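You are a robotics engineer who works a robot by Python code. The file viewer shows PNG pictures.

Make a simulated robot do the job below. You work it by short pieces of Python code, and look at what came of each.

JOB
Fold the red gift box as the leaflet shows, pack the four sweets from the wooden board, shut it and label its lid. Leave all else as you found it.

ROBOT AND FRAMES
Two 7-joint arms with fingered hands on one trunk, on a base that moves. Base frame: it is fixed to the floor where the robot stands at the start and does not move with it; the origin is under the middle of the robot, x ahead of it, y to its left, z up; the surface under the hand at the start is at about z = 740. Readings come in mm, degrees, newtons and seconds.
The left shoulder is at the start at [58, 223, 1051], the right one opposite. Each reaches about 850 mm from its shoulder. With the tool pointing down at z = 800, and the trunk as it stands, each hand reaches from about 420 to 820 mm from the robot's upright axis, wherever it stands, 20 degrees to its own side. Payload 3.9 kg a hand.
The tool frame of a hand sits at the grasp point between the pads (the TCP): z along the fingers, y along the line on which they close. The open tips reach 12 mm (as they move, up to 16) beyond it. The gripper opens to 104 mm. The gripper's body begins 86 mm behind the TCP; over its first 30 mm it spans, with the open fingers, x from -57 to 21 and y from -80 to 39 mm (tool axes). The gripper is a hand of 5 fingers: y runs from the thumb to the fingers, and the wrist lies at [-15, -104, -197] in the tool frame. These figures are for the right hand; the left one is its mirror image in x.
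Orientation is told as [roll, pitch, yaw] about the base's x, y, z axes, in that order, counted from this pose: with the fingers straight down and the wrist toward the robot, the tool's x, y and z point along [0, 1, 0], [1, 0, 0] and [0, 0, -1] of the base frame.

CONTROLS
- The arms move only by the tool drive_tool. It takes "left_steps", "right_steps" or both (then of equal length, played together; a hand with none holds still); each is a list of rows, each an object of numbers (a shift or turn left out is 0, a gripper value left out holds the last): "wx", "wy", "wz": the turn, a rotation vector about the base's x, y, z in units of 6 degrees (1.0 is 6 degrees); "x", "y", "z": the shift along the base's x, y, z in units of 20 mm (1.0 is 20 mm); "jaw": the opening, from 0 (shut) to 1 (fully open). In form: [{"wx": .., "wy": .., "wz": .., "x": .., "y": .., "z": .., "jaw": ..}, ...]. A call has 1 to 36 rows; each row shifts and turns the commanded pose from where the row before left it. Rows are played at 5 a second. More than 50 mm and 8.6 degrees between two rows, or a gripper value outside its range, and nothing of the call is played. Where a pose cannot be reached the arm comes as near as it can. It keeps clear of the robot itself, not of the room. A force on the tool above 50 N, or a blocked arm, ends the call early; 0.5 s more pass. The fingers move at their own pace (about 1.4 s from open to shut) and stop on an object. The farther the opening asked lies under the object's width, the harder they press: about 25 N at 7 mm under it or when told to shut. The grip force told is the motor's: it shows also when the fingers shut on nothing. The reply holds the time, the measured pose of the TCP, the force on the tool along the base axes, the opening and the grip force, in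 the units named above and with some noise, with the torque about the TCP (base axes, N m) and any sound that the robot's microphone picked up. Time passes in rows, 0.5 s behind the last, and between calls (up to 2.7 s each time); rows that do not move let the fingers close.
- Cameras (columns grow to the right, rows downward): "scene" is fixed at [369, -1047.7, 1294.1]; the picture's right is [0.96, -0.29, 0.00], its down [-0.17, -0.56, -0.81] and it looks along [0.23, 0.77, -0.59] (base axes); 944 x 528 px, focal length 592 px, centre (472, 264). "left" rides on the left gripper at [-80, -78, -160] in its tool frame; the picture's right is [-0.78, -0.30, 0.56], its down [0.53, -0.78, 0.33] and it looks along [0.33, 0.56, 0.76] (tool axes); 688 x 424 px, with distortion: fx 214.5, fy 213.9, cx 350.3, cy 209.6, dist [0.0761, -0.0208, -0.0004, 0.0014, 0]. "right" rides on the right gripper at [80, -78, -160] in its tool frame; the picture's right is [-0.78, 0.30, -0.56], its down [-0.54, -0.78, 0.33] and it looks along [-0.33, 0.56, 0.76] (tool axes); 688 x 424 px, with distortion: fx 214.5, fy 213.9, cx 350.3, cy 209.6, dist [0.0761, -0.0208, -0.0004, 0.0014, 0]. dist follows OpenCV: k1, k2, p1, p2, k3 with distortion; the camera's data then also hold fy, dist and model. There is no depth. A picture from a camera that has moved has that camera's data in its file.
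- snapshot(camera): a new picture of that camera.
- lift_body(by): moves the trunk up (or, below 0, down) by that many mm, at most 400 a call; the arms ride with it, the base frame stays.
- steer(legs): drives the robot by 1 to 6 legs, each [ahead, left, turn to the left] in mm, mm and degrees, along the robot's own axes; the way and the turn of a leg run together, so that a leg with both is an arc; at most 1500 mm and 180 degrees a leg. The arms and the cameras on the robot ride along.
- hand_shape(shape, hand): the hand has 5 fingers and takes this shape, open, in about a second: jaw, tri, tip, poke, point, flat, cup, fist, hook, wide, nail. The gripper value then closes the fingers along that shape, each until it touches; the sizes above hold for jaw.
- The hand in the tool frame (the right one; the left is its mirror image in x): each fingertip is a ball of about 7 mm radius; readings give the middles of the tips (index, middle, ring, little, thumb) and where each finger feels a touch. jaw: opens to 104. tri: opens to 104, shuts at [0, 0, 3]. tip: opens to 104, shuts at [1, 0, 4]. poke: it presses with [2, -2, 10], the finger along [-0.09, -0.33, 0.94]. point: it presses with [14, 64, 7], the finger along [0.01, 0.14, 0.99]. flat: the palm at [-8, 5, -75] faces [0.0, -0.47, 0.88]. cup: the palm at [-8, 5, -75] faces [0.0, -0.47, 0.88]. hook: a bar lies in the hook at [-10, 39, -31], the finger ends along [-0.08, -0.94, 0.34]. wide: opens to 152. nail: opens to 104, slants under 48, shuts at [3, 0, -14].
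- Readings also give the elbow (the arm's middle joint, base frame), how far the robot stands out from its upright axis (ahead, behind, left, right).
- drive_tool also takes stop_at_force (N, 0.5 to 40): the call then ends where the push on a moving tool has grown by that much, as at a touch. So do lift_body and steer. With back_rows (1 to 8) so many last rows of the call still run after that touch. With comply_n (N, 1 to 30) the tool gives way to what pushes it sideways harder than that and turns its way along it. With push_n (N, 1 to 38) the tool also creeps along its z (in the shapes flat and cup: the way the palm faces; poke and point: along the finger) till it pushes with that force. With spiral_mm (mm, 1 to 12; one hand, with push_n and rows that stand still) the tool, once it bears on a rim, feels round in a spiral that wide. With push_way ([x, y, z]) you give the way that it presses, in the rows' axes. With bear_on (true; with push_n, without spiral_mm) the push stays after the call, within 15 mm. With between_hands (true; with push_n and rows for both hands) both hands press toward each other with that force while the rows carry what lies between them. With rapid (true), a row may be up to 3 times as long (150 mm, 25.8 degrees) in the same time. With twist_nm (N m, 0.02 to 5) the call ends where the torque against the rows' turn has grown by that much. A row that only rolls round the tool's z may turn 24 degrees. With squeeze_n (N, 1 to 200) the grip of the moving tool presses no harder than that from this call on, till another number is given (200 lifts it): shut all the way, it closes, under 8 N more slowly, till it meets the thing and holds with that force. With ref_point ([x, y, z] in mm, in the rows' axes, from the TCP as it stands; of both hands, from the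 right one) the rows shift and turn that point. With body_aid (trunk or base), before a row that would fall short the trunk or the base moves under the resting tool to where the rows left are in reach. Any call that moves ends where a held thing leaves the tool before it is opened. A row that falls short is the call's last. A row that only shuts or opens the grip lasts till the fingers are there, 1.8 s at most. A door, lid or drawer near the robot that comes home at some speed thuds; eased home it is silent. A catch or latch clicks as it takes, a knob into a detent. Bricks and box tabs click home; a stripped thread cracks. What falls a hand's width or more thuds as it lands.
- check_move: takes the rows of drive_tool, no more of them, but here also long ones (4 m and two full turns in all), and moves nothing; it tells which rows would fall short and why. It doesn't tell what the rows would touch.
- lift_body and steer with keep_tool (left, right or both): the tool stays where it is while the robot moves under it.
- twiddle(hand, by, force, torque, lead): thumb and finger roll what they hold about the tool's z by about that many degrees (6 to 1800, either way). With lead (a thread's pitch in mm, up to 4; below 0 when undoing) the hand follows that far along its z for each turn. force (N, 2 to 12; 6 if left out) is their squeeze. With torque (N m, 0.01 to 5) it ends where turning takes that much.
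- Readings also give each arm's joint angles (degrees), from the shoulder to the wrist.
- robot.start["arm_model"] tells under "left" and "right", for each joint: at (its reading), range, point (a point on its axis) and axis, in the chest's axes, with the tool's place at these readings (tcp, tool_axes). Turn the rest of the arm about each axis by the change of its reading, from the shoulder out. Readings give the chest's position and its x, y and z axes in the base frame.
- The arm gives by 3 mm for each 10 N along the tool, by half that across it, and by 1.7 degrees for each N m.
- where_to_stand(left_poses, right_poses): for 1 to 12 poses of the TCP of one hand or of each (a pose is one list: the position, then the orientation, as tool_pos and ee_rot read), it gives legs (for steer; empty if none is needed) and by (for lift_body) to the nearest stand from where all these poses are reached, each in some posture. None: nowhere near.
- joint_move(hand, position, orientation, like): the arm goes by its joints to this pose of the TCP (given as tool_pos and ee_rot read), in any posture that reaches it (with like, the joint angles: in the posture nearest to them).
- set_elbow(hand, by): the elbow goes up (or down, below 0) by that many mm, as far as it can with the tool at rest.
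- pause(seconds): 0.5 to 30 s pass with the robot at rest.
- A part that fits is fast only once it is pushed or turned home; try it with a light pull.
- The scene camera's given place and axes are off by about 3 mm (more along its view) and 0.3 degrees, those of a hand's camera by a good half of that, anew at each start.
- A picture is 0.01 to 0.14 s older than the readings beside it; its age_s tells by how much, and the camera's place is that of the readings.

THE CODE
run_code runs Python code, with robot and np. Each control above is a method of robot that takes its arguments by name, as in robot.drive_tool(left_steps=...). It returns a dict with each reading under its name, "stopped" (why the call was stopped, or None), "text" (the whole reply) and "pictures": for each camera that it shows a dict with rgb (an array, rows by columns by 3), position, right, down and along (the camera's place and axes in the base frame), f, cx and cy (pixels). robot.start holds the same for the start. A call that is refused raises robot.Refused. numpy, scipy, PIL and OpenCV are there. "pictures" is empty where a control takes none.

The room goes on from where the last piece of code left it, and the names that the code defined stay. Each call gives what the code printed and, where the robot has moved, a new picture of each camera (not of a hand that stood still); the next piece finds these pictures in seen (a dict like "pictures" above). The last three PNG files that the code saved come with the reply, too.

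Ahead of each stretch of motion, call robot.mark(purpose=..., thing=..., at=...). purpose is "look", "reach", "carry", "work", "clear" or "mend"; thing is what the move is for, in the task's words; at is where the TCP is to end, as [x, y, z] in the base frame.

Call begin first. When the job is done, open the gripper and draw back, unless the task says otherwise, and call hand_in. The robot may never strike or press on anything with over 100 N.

Request:
begin()

```text
The code runs in /workdir/runs/start0.
time: 0.0
left_tool_pos: [583.4, -9.2, 932.9]
left_ee_rot: [0.1, 0.1, 0.0]
left_wrist_force: [0.4, -0.1, -0.2]
left_moment: [0.02, 0.02, 0.0]
left_finger_gap: 103.9
left_finger_force: 0.0
left_shape: jaw
left_fingertips: [[-6.5, 58.5, 2.5], [10.6, 58.8, 3.4], [27.9, 60.4, 0.7], [43.3, 56.4, -19.5], [-0.4, -59.1, 1.0]]
left_joint angles: [85.5, 8.0, -55.8, 88.8, 36.8, -104.3, 57.4]
left_elbow: [379.6, 251.4, 980.6]
right_tool_pos: [300.4, -466.6, 859.0]
right_ee_rot: [0.1, 0.1, 0.0]
right_wrist_force: [0.3, 0.0, 0.2]
right_moment: [0.01, 0.05, 0.02]
right_finger_gap: 103.7
right_finger_force: 0.2
right_shape: jaw
right_fingertips: [[5.9, 58.1, 2.8], [-11.3, 59.3, 3.5], [-27.6, 59.6, 0.3], [-42.4, 56.9, -18.8], [-0.2, -58.9, 1.4]]
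right_joint angles: [18.7, 144.2, -57.7, 132.6, 61.6, 7.7, 54.5]
right_elbow: [27.2, -428.3, 1305.9]
trunk travel left (down, up): [-175.0, 216.0]
robot x, y, heading: [0.1, -0.4, 0.1]
stands out: [659.0, 424.0, 321.0, 534.0]
chest position: [20.7, -2.1, 1057.9]
chest axes: [[0.9858, 0.0003, -0.1677], [0.0, 1.0, 0.0018], [0.1677, -0.0018, 0.9858]]
at 0 s; pictures: scene, right, left
```

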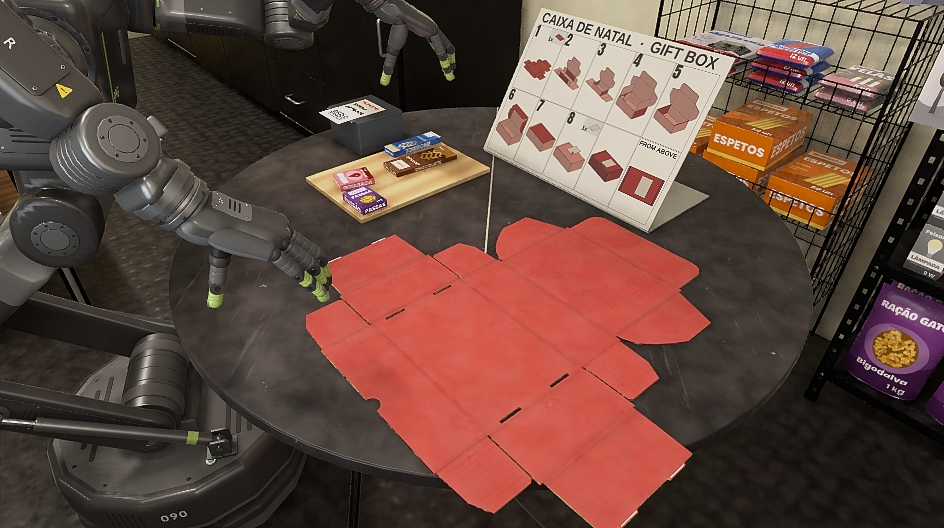

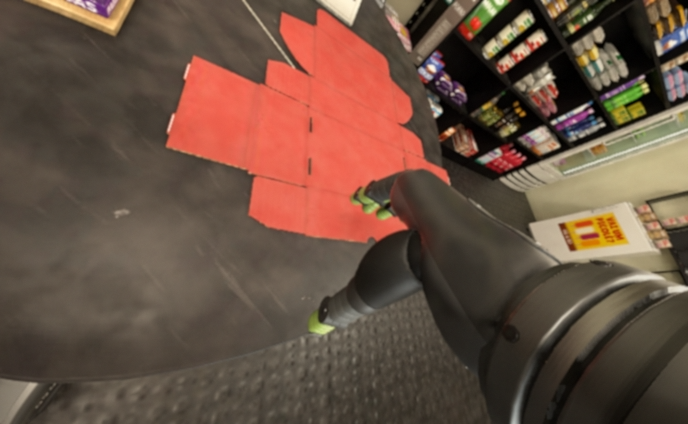

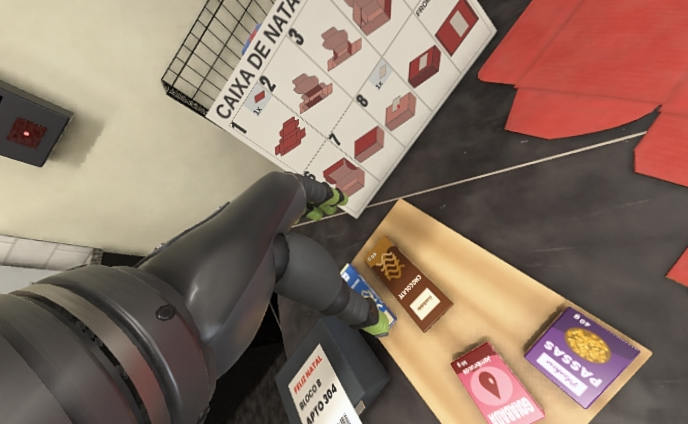

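```python
from PIL import Image
import cv2, json
print(robot.start.keys())
P=robot.start['pictures']
for k,v in P.items():
    print(k,{a:(b if a!='rgb' else b.shape) for a,b in v.items()})
print(robot.start['arm_model'])
def crop(img,box,s,name):
    im=Image.fromarray(img).crop(box)
    im=im.resize((int(im.width*s),int(im.height*s)),Image.LANCZOS); im.save(name)
crop(P['scene']['rgb'],(470,0,750,240),5,'a.png')
crop(P['left']['rgb'],(190,0,510,230),4.5,'b.png')
crop(P['scene']['rgb'],(290,80,510,240),6,'c.png')
import os; print(os.listdir('.'))
```

```text
dict_keys(['stopped', 'text', 'time', 'left_tool_pos', 'left_ee_rot', 'left_wrist_force', 'left_moment', 'left_finger_gap', 'left_finger_force', 'left_shape', 'left_fingertips', 'left_joint angles', 'left_elbow', 'right_tool_pos', 'right_ee_rot', 'right_wrist_force', 'right_moment', 'right_finger_gap', 'right_finger_force', 'right_shape', 'right_fingertips', 'right_joint angles', 'right_elbow', 'trunk travel left (down, up)', 'robot x, y, heading', 'stands out', 'chest position', 'chest axes', 'pictures', 'arm_model'])
scene {'position': array([  369. , -1047.7,  1294.1]), 'right': array([ 0.9568, -0.2909,  0.    ]), 'down': array([-0.1714, -0.5638, -0.8079]), 'along': array([ 0.235 ,  0.773 , -0.5893]), 'f': 592.3, 'cx': 472.0, 'cy': 264.0, 'age_s': 0.046, 'rgb': (528, 944, 3)}
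right {'position': array([ 224.7, -387.6, 1018.9]), 'right': array([ 0.2972, -0.7768,  0.5552]), 'down': array([-0.777 , -0.5347, -0.3322]), 'along': array([ 0.5549, -0.3327, -0.7625]), 'f': 214.5, 'cx': 350.3, 'cy': 209.6, 'fy': 213.9, 'dist': array([ 0.0761, -0.0208, -0.0004,  0.0014,  0.    ]), 'model': 'radial', 'age_s': 0.046, 'rgb': (424, 688, 3)}
left {'position': array([ 506.3,  -89.6, 1094.3]), 'right': array([-0.2954, -0.7755, -0.5578]), 'down': array([-0.7776,  0.5344, -0.3312]), 'along': array([ 0.555 ,  0.3359, -0.761 ]), 'f': 214.5, 'cx': 350.3, 'cy': 209.6, 'fy': 213.9, 'dist': array([ 0.0761, -0.0208, -0.0004,  0.0014,  0.    ]), 'model': 'radial', 'age_s': 0.04, 'rgb': (424, 688, 3)}
{'left': {'at': [85.5, 7.96, -55.84, 88.81, 36.78, -104.31, 57.44], 'range': [[-66.0, 170.0], [-23.0, 147.0], [-147.0, 147.0], [2.0, 144.0], [-164.0, 164.0], [-115.0, 115.0], [-172.0, 172.0]], 'point': [[38.8, 155.4, 0.2], [38.8, 224.9, 0.1], [135.8, 238.5, -7.5], [365.4, 253.8, -14.1], [402.3, 178.0, 37.4], [438.9, 10.3, 150.7], [478.9, 10.2, 112.9]], 'axis': [[-0.0003, -1.0, 0.0018], [0.0774, 0.0017, 0.997], [-0.9874, -0.138, 0.0769], [0.0133, -0.5576, -0.83], [-0.178, 0.8155, -0.5507], [-0.5785, -0.5394, -0.6118], [-0.7273, 0.0017, 0.6863]], 'slides': [False, False, False, False, False, False, False], 'tcp': [575.0, -5.2, -26.2], 'tool_axes': [[0.0003, 1.0, -0.0021], [0.9858, 0.0001, 0.1679], [0.1679, -0.0022, -0.9858]]}, 'right': {'at': [18.74, 144.24, -57.66, 132.55, 61.59, 7.72, 54.53], 'range': [[-66.0, 170.0], [-23.0, 147.0], [-147.0, 147.0], [2.0, 144.0], [-164.0, 164.0], [-115.0, 115.0], [-172.0, 172.0]], 'point': [[38.7, -151.7, 0.7], [38.7, -221.2, 0.9], [12.9, -278.5, 76.5], [-33.8, -425.9, 247.0], [35.9, -454.5, 183.1], [173.1, -477.4, 31.6], [213.1, -477.5, -6.1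]], 'axis': [[-0.0003, -1.0, 0.0018], [-0.9466, -0.0003, -0.3223], [-0.2617, -0.5829, 0.7692], [0.6991, 0.4349, 0.5675], [0.6671, -0.1114, -0.7366], [0.5588, -0.579, 0.5937], [0.7272, -0.0019, -0.6864]], 'slides': [False, False, False, False, False, False, False], 'tcp': [309.2, -462.9, -145.4], 'tool_axes': [[0.0003, 1.0, -0.0024], [0.9858, 0.0001, 0.1677], [0.1677, -0.0025, -0.9858]]}}
['now.json', '.link', '.new', 'a.png', '.mark', 'c.png', '.shown', 'printed.txt', 'pics', 'b.png']
at 0 s; pictures: a.png, b.png, c.png
```

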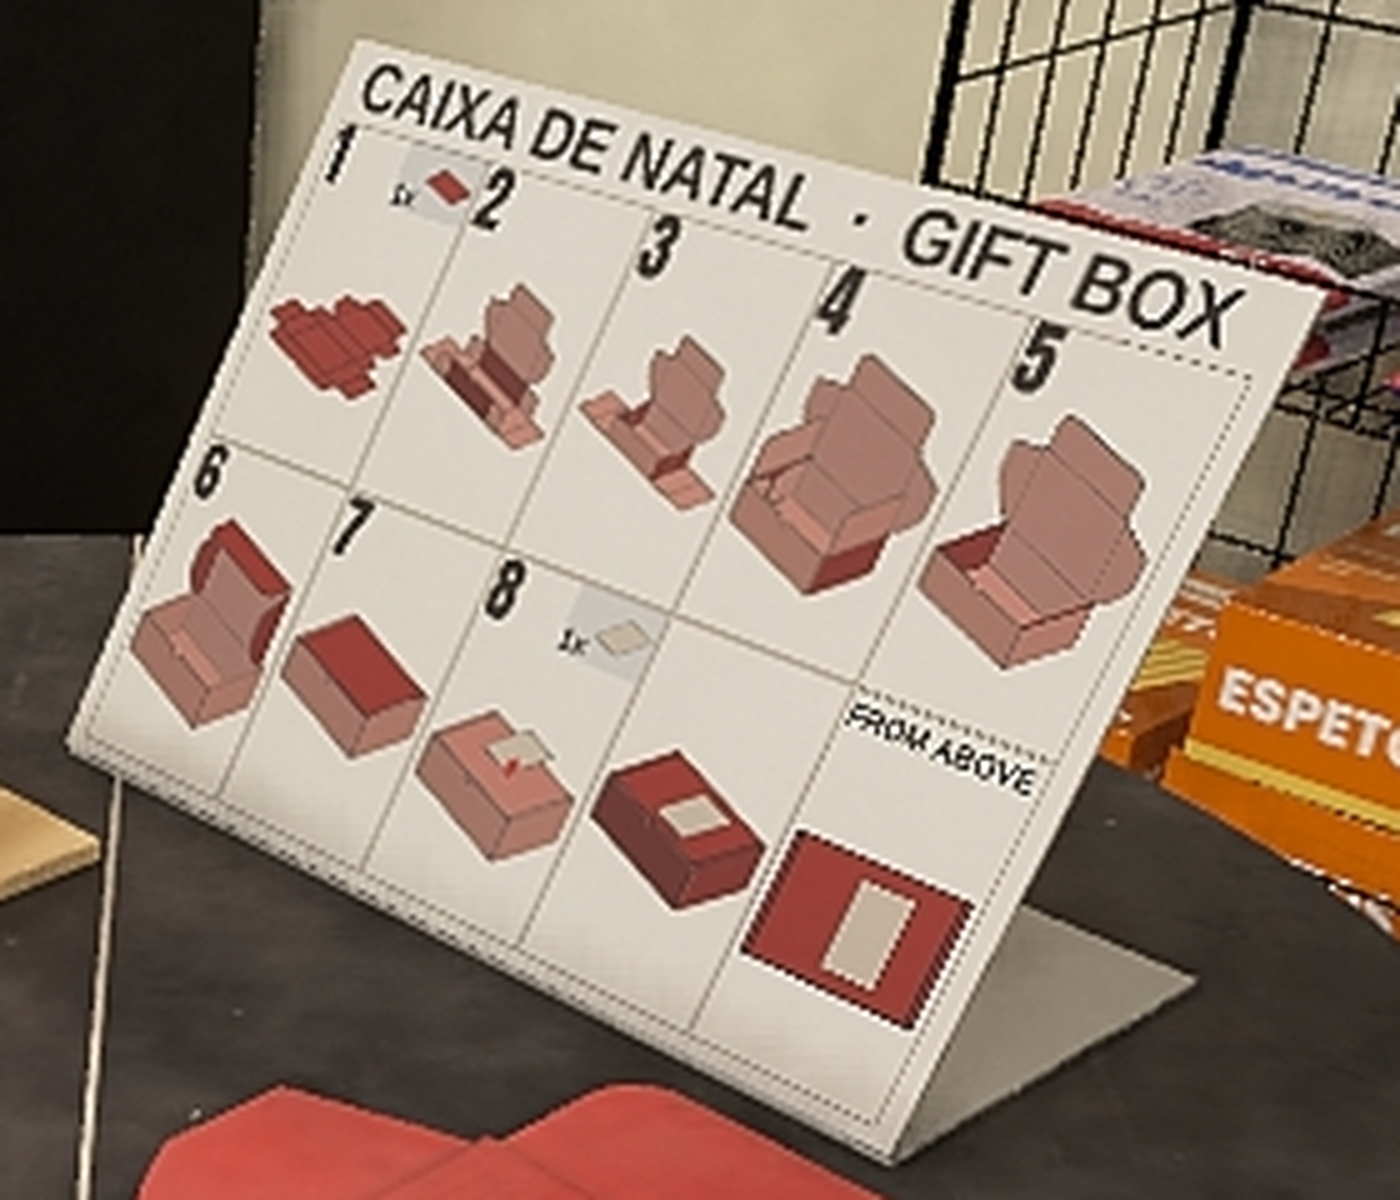

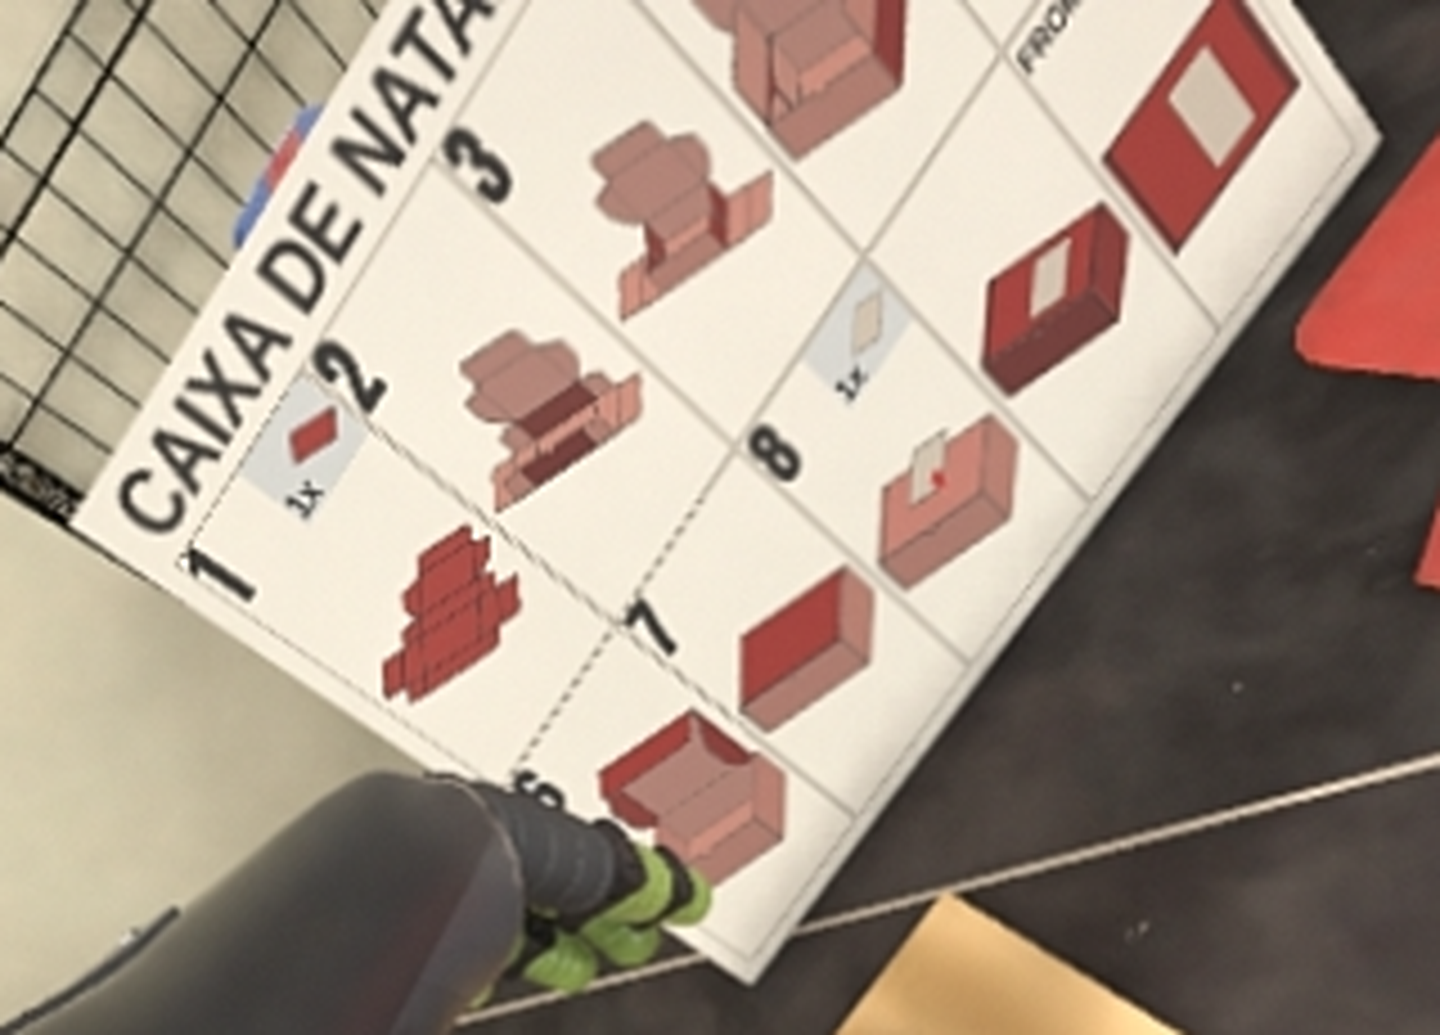

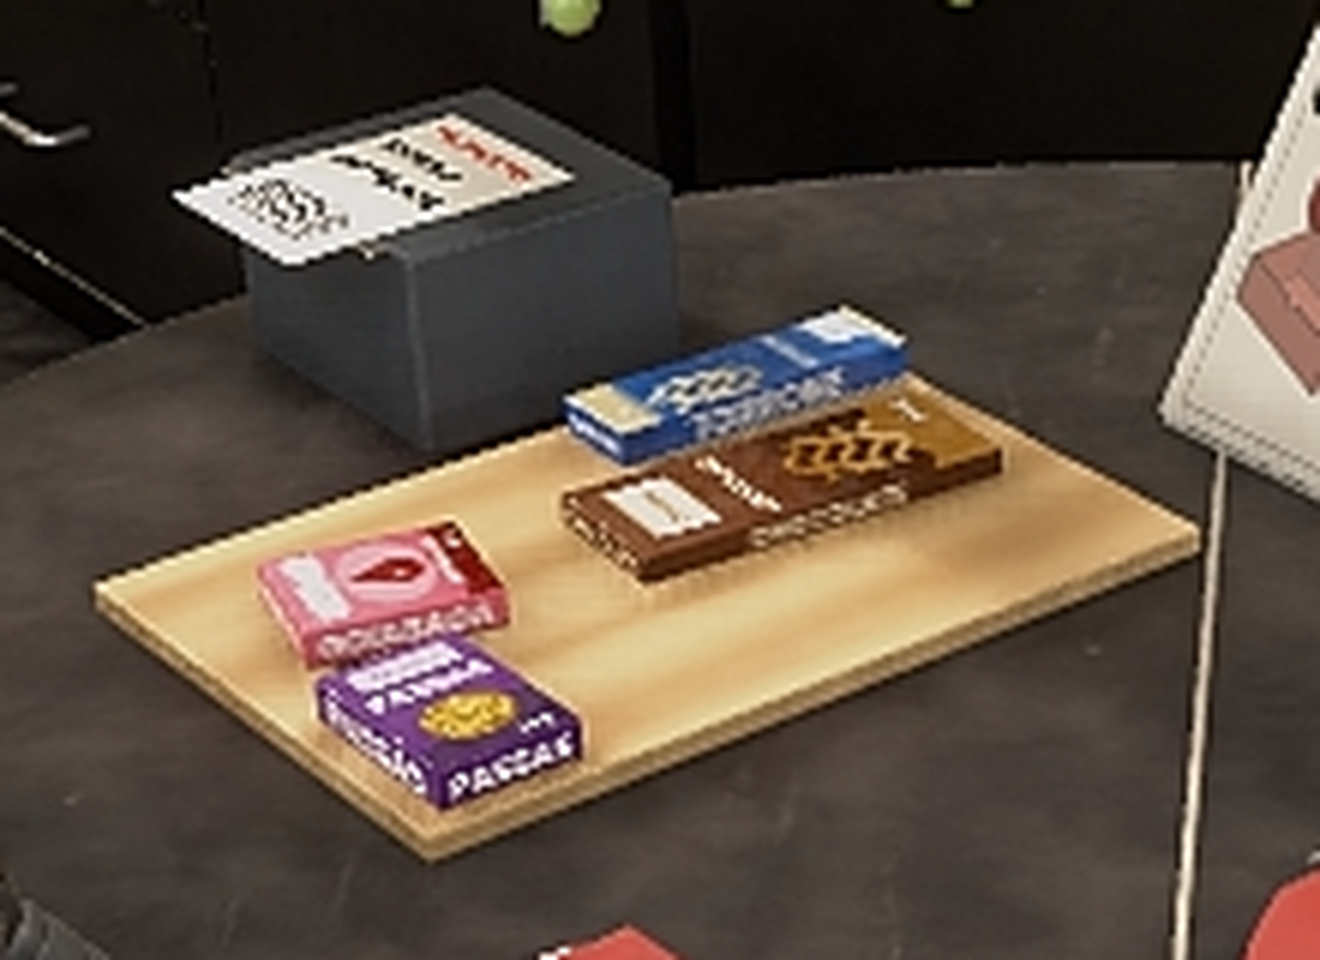

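```python
from PIL import ImageDraw
def proj(cam,pts):
    pts=np.asarray(pts,float); sh=pts.shape[:-1]
    d=pts.reshape(-1,3)-cam['position']
    x=d@cam['right'];y=d@cam['down'];z=d@cam['along']
    z=np.where(z<1,np.nan,z)
    x=x/z;y=y/z
    if 'dist' in cam:
        k1,k2,p1,p2,k3=cam['dist']; r2=x*x+y*y
        bad=r2>3.9
        rad=1+k1*r2+k2*r2*r2+k3*r2**3
        x,y=x*rad+2*p1*x*y+p2*(r2+2*x*x), y*rad+p1*(r2+2*y*y)+2*p2*x*y
        x=np.where(bad,np.nan,x)
    return np.stack([cam['f']*x+cam['cx'],cam.get('fy',cam['f'])*y+cam['cy']],-1).reshape(*sh,2)
def ray(cam,u,v):
    x=(u-cam['cx'])/cam['f'];y=(v-cam['cy'])/cam.get('fy',cam['f'])
    if 'dist' in cam:
        k1,k2,p1,p2,k3=cam['dist'];x0,y0=x,y
        for i in range(50):
            r2=x*x+y*y;rad=1+k1*r2+k2*r2*r2
            x=(x0-(2*p1*x*y+p2*(r2+2*x*x)))/rad; y=(y0-(p1*(r2+2*y*y)+2*p2*x*y))/rad
    d=cam['along']+x*cam['right']+y*cam['down']
    return d/np.linalg.norm(d)
def onz(cam,u,v,z):
    d=ray(cam,u,v);t=(z-cam['position'][2])/d[2];return cam['position']+t*d
def tri(obs):
    A=np.zeros((3,3));b=np.zeros(3)
    for cam,u,v in obs:
        d=ray(cam,u,v);M=np.eye(3)-np.outer(d,d);A+=M;b+=M@cam['position']
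    p=np.linalg.solve(A,b)
    return p,[float(np.linalg.norm(np.cross(p-c['position'],ray(c,u,v)))) for c,u,v in obs]
def ortho(cam,z,xr,yr,s=2,grid=50,name=None):
    # image: up = +x, left = +y
    xs=np.arange(xr[1],xr[0],-1/s);ys=np.arange(yr[1],yr[0],-1/s)
    X,Y=np.meshgrid(xs,ys,indexing='ij')
    uv=proj(cam,np.stack([X,Y,np.full_like(X,z)],-1))
    uv=np.nan_to_num(uv,nan=-10).astype(np.float32)
    im=cv2.remap(cam['rgb'],uv[...,0]-0.5,uv[...,1]-0.5,cv2.INTER_CUBIC)
    im=Image.fromarray(im)
    if grid:
        d=ImageDraw.Draw(im,'RGBA')
        for x in range(int(np.ceil(xr[0]/grid))*grid,xr[1]+1,grid):
            r=(xr[1]-x)*s;d.line([(0,r),(im.width,r)],fill=(0,255,255,70));d.text((2,r+1),str(x),fill=(255,255,0))
        for y in range(int(np.ceil(yr[0]/grid))*grid,yr[1]+1,grid):
            c=(yr[1]-y)*s;d.line([(c,0),(c,im.height)],fill=(0,255,255,70));d.text((c+2,2),str(y),fill=(255,255,0))
    if name: im.save(name)
    return im
ortho(P['scene'],742,(250,1100),(-800,300),1.3,50,'a.png')
ortho(P['right'],742,(300,900),(-800,-100),2,50,'b.png')
ortho(P['left'],742,(300,950),(-450,250),2,50,'c.png')
```

```text
at 0 s; pictures: a.png, b.png, c.png
```

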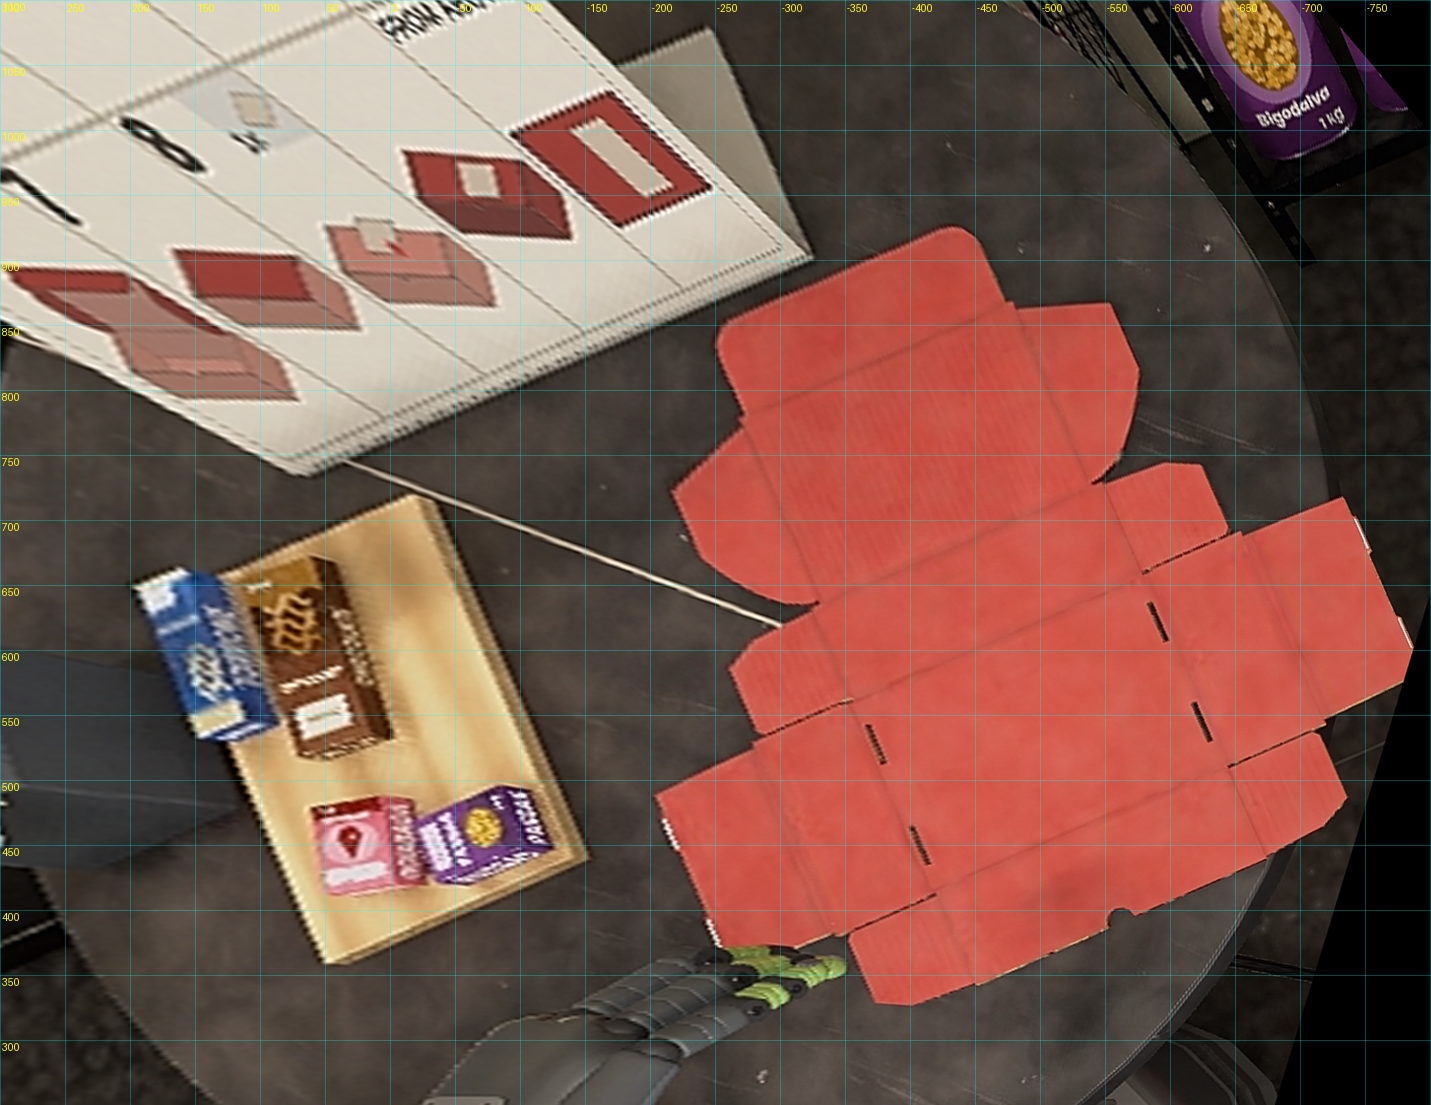

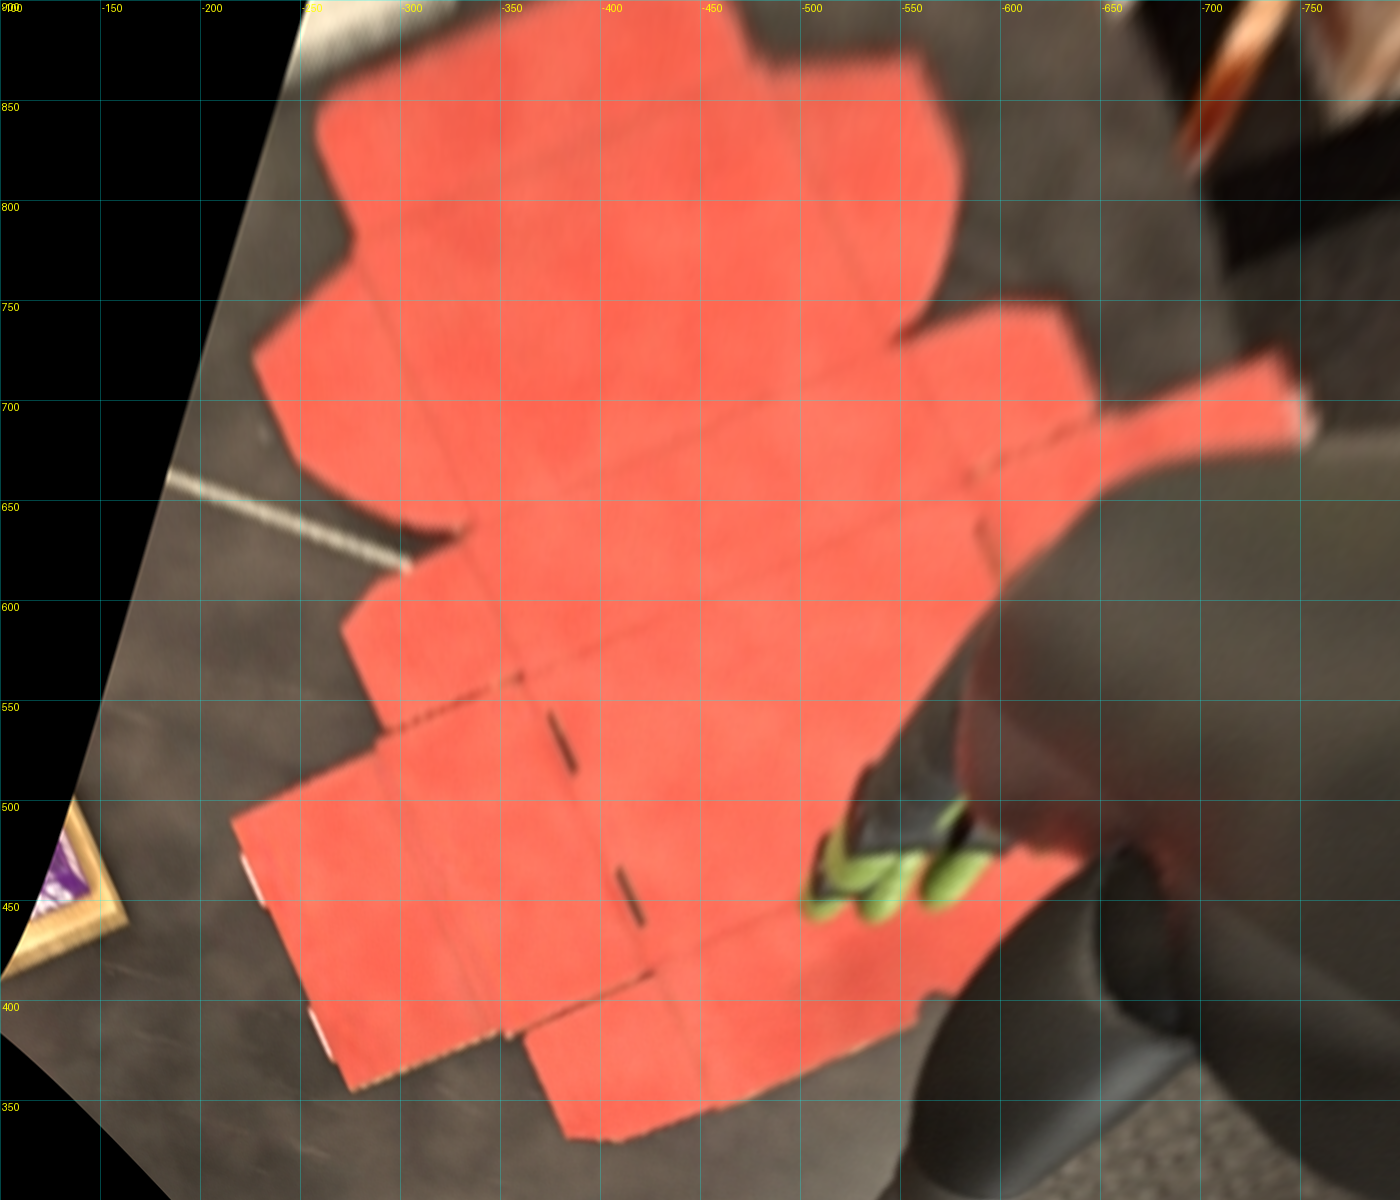

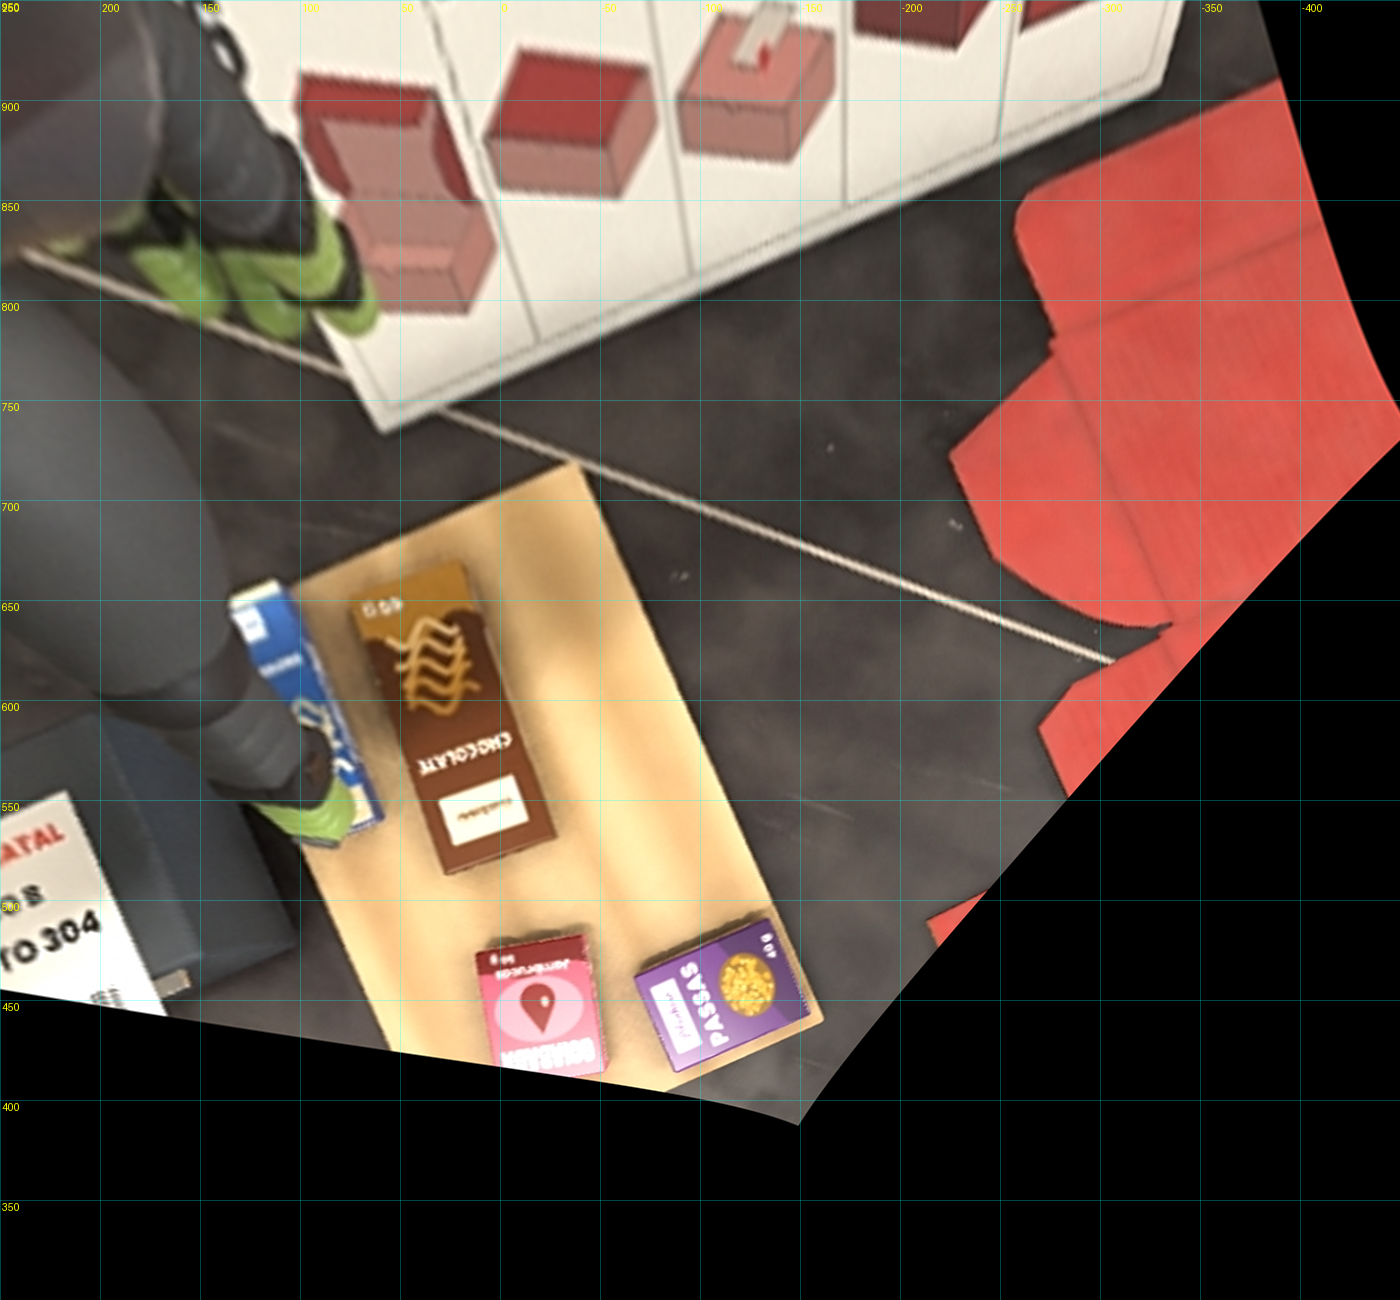

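```python
def snap(c,n=1):
    ims=[]
    for i in range(n):
        r=robot.snapshot(camera=c); p=r['pictures'][c] if 'pictures' in r else r
        ims.append(p['rgb'].astype(float))
    p=dict(p);p['rgb']=np.clip(np.mean(ims,0),0,255).astype(np.uint8);return p
S0=snap('scene',8);R0=snap('right',8);L0=snap('left',8)
def ortho2(cam,z,O,th,ur,vr,s=2,grid=20,name=None,gain=None):
    # u = direction th (up in image), v = left
    c,sn=np.cos(np.radians(th)),np.sin(np.radians(th))
    us=np.arange(ur[1],ur[0],-1/s);vs=np.arange(vr[1],vr[0],-1/s)
    U,V=np.meshgrid(us,vs,indexing='ij')
    X=O[0]+c*U-sn*V;Y=O[1]+sn*U+c*V
    uv=proj(cam,np.stack([X,Y,np.full_like(X,z)],-1))
    uv=np.nan_to_num(uv,nan=-10).astype(np.float32)
    im=cv2.remap(cam['rgb'],uv[...,0]-0.5,uv[...,1]-0.5,cv2.INTER_CUBIC)
    if gain:
        f=im.astype(np.float32);b=cv2.GaussianBlur(f,(0,0),8);im=np.clip(b+(f-b)*gain,0,255).astype(np.uint8)
    im=Image.fromarray(im)
    if grid:
        d=ImageDraw.Draw(im,'RGBA')
        for x in range(int(np.ceil(ur[0]/grid))*grid,ur[1]+1,grid):
            r=(ur[1]-x)*s;d.line([(0,r),(im.width,r)],fill=(0,255,255,45));d.text((2,r+1),str(x),fill=(255,255,0))
        for y in range(int(np.ceil(vr[0]/grid))*grid,vr[1]+1,grid):
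            cc=(vr[1]-y)*s;d.line([(cc,0),(cc,im.height)],fill=(0,255,255,45));d.text((cc+2,2),str(y),fill=(255,255,0))
    if name: im.save(name)
    return im
ortho2(S0,742,(536,-498),23.5,(-200,440),(-320,320),2.3,20,'a.png',gain=3)
ortho2(R0,742,(536,-498),23.5,(-200,440),(-320,320),2.3,20,'b.png',gain=3)
crop(S0['rgb'],(290,200,730,528),3.4,'c.png')
```

```text
at 0 s; pictures: a.png, b.png, c.png
```

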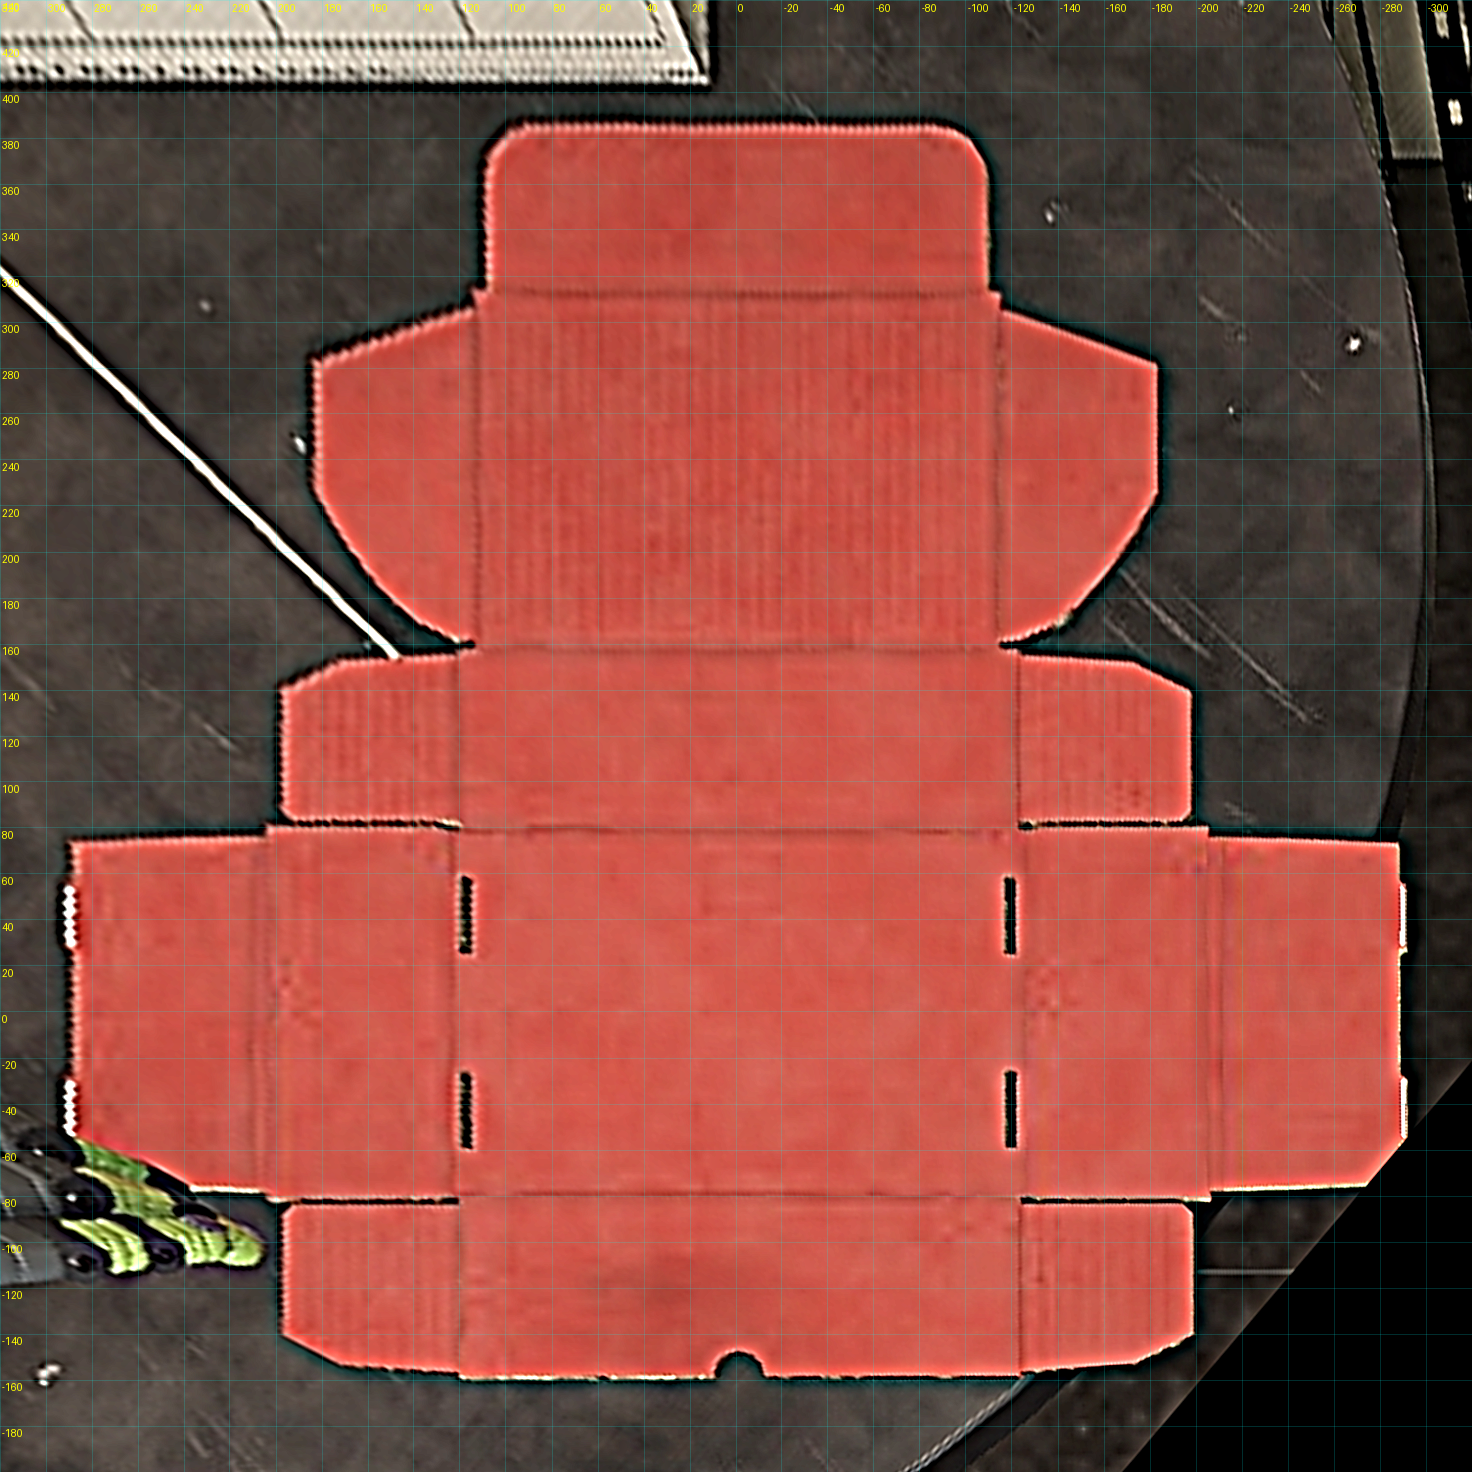

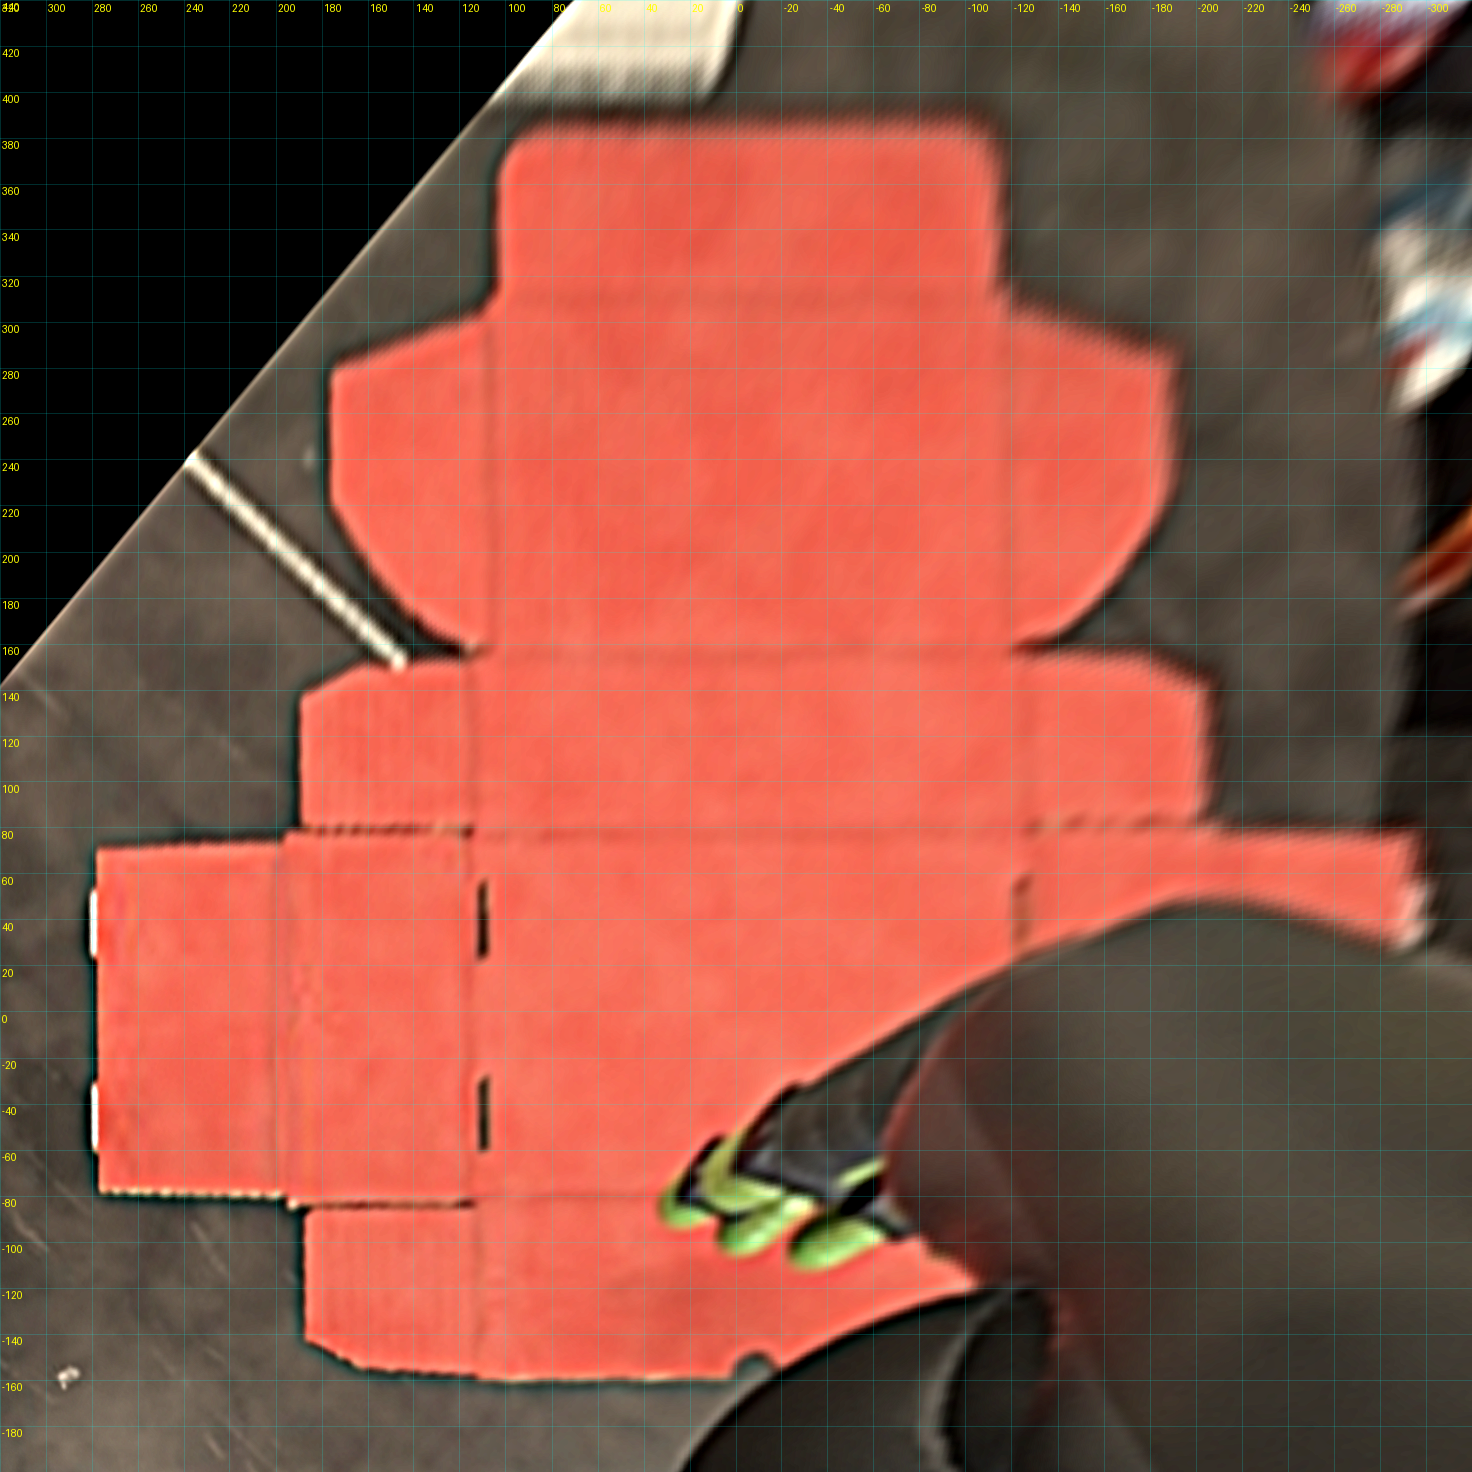

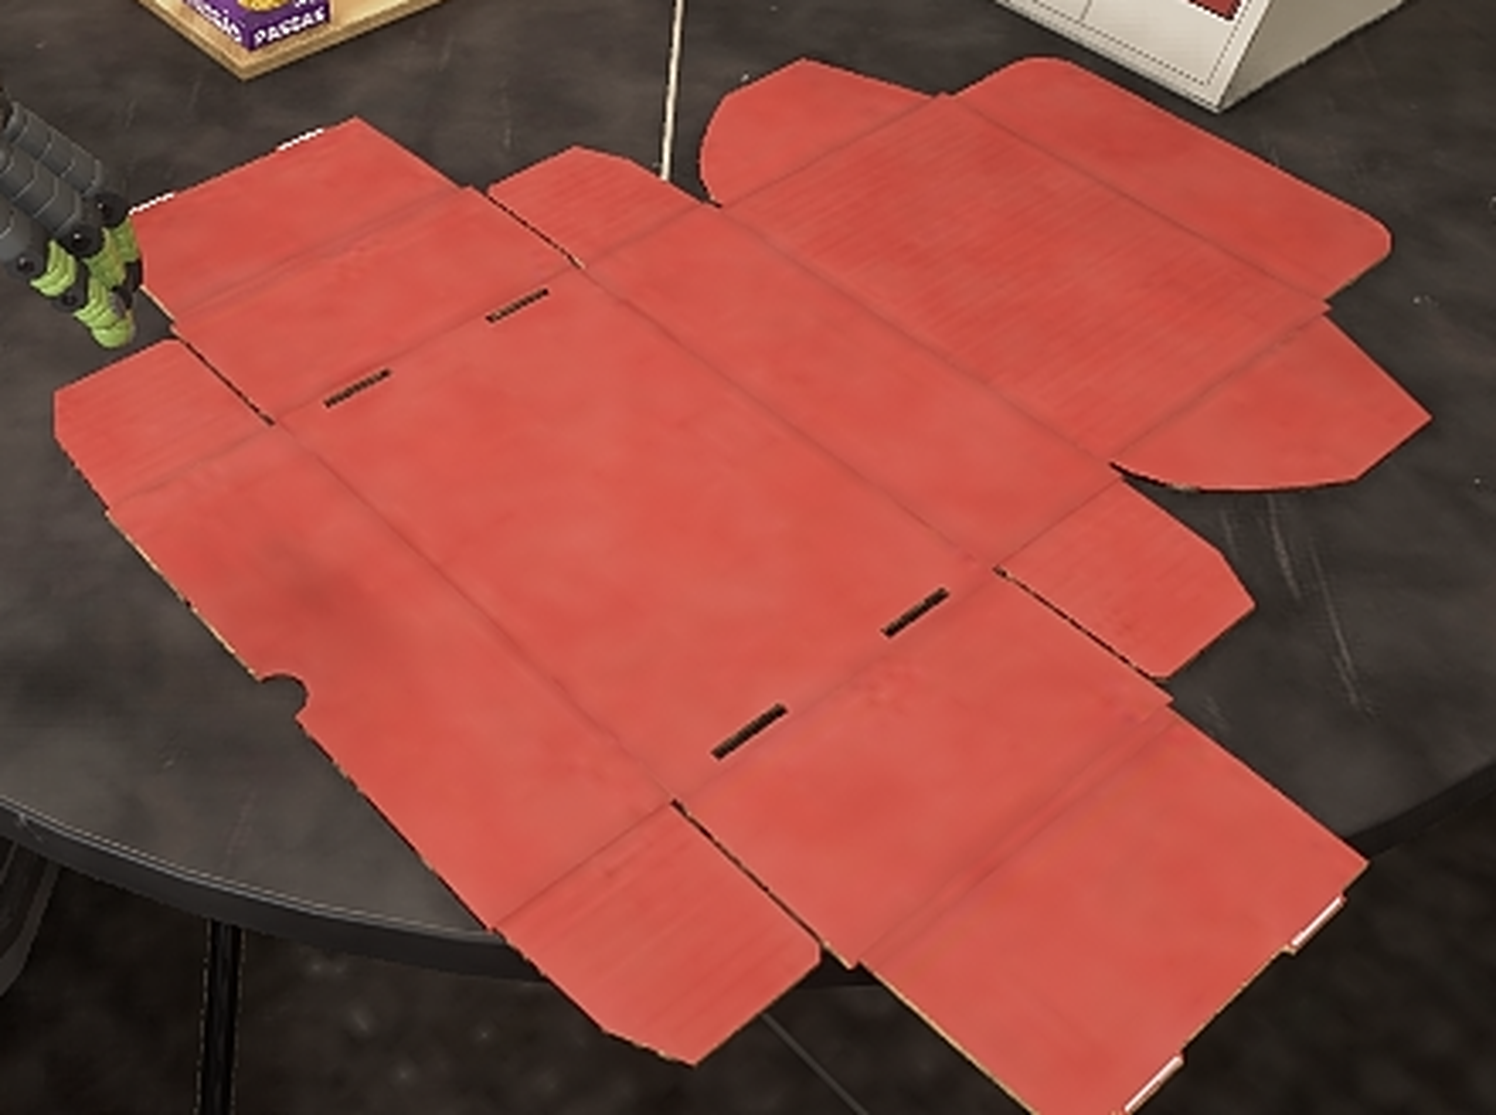

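```python
a=onz(S0,483.5,149.5,742);b=onz(S0,648.5,232,742);print(a,b,np.linalg.norm(a-b))
# TL by triangulation
TL,e=tri([(S0,541.5,8),(L0,205.5,116.5)]);print(TL,e)
BL,e=tri([(S0,483.5,149.5),(L0,357,219)]);print(BL,e)
BR,e=tri([(S0,648.5,232),(L0,497.5,30.5)]);print(BR,e)
def planeimg(cam,O,ex,ey,W,H,s,name=None):
    I,J=np.meshgrid(np.arange(0,H,1/s),np.arange(0,W,1/s),indexing='ij')
    uv=proj(cam,O+J[...,None]*ex+I[...,None]*ey);uv=np.nan_to_num(uv,nan=-10).astype(np.float32)
    im=Image.fromarray(cv2.remap(cam['rgb'],uv[...,0]-0.5,uv[...,1]-0.5,cv2.INTER_LANCZOS4))
    if name: im.save(name)
    return im
ex=(BR-BL);W=np.linalg.norm(ex);ex/=W;ey=(BL-TL);H=np.linalg.norm(ey);ey/=H;print(W,H,ex@ey)
planeimg(S0,TL-5*ex-5*ey,ex,ey,W+10,H+10,3.6,'a.png')
planeimg(L0,TL-5*ex-5*ey,ex,ey,W+10,H+10,3.6,'b.png')
```

```text
[734.47072315  69.37391223 742.        ] [ 904.63368501 -322.4549407   742.        ] 427.1829626540761
[ 869.35311674  119.18865143 1007.93576065] [0.9814329826994702, 0.9814329826996827]
[730.0947644   56.83079584 748.02683351] [0.32225632962261763, 0.3222563296227004]
[ 901.47437467 -327.27043185  746.15039169] [0.6243969158413736, 0.6243969158411926]
420.60461833189254 301.38686311387033 0.004523267836131389
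at 0 s; pictures: a.png, b.png
```

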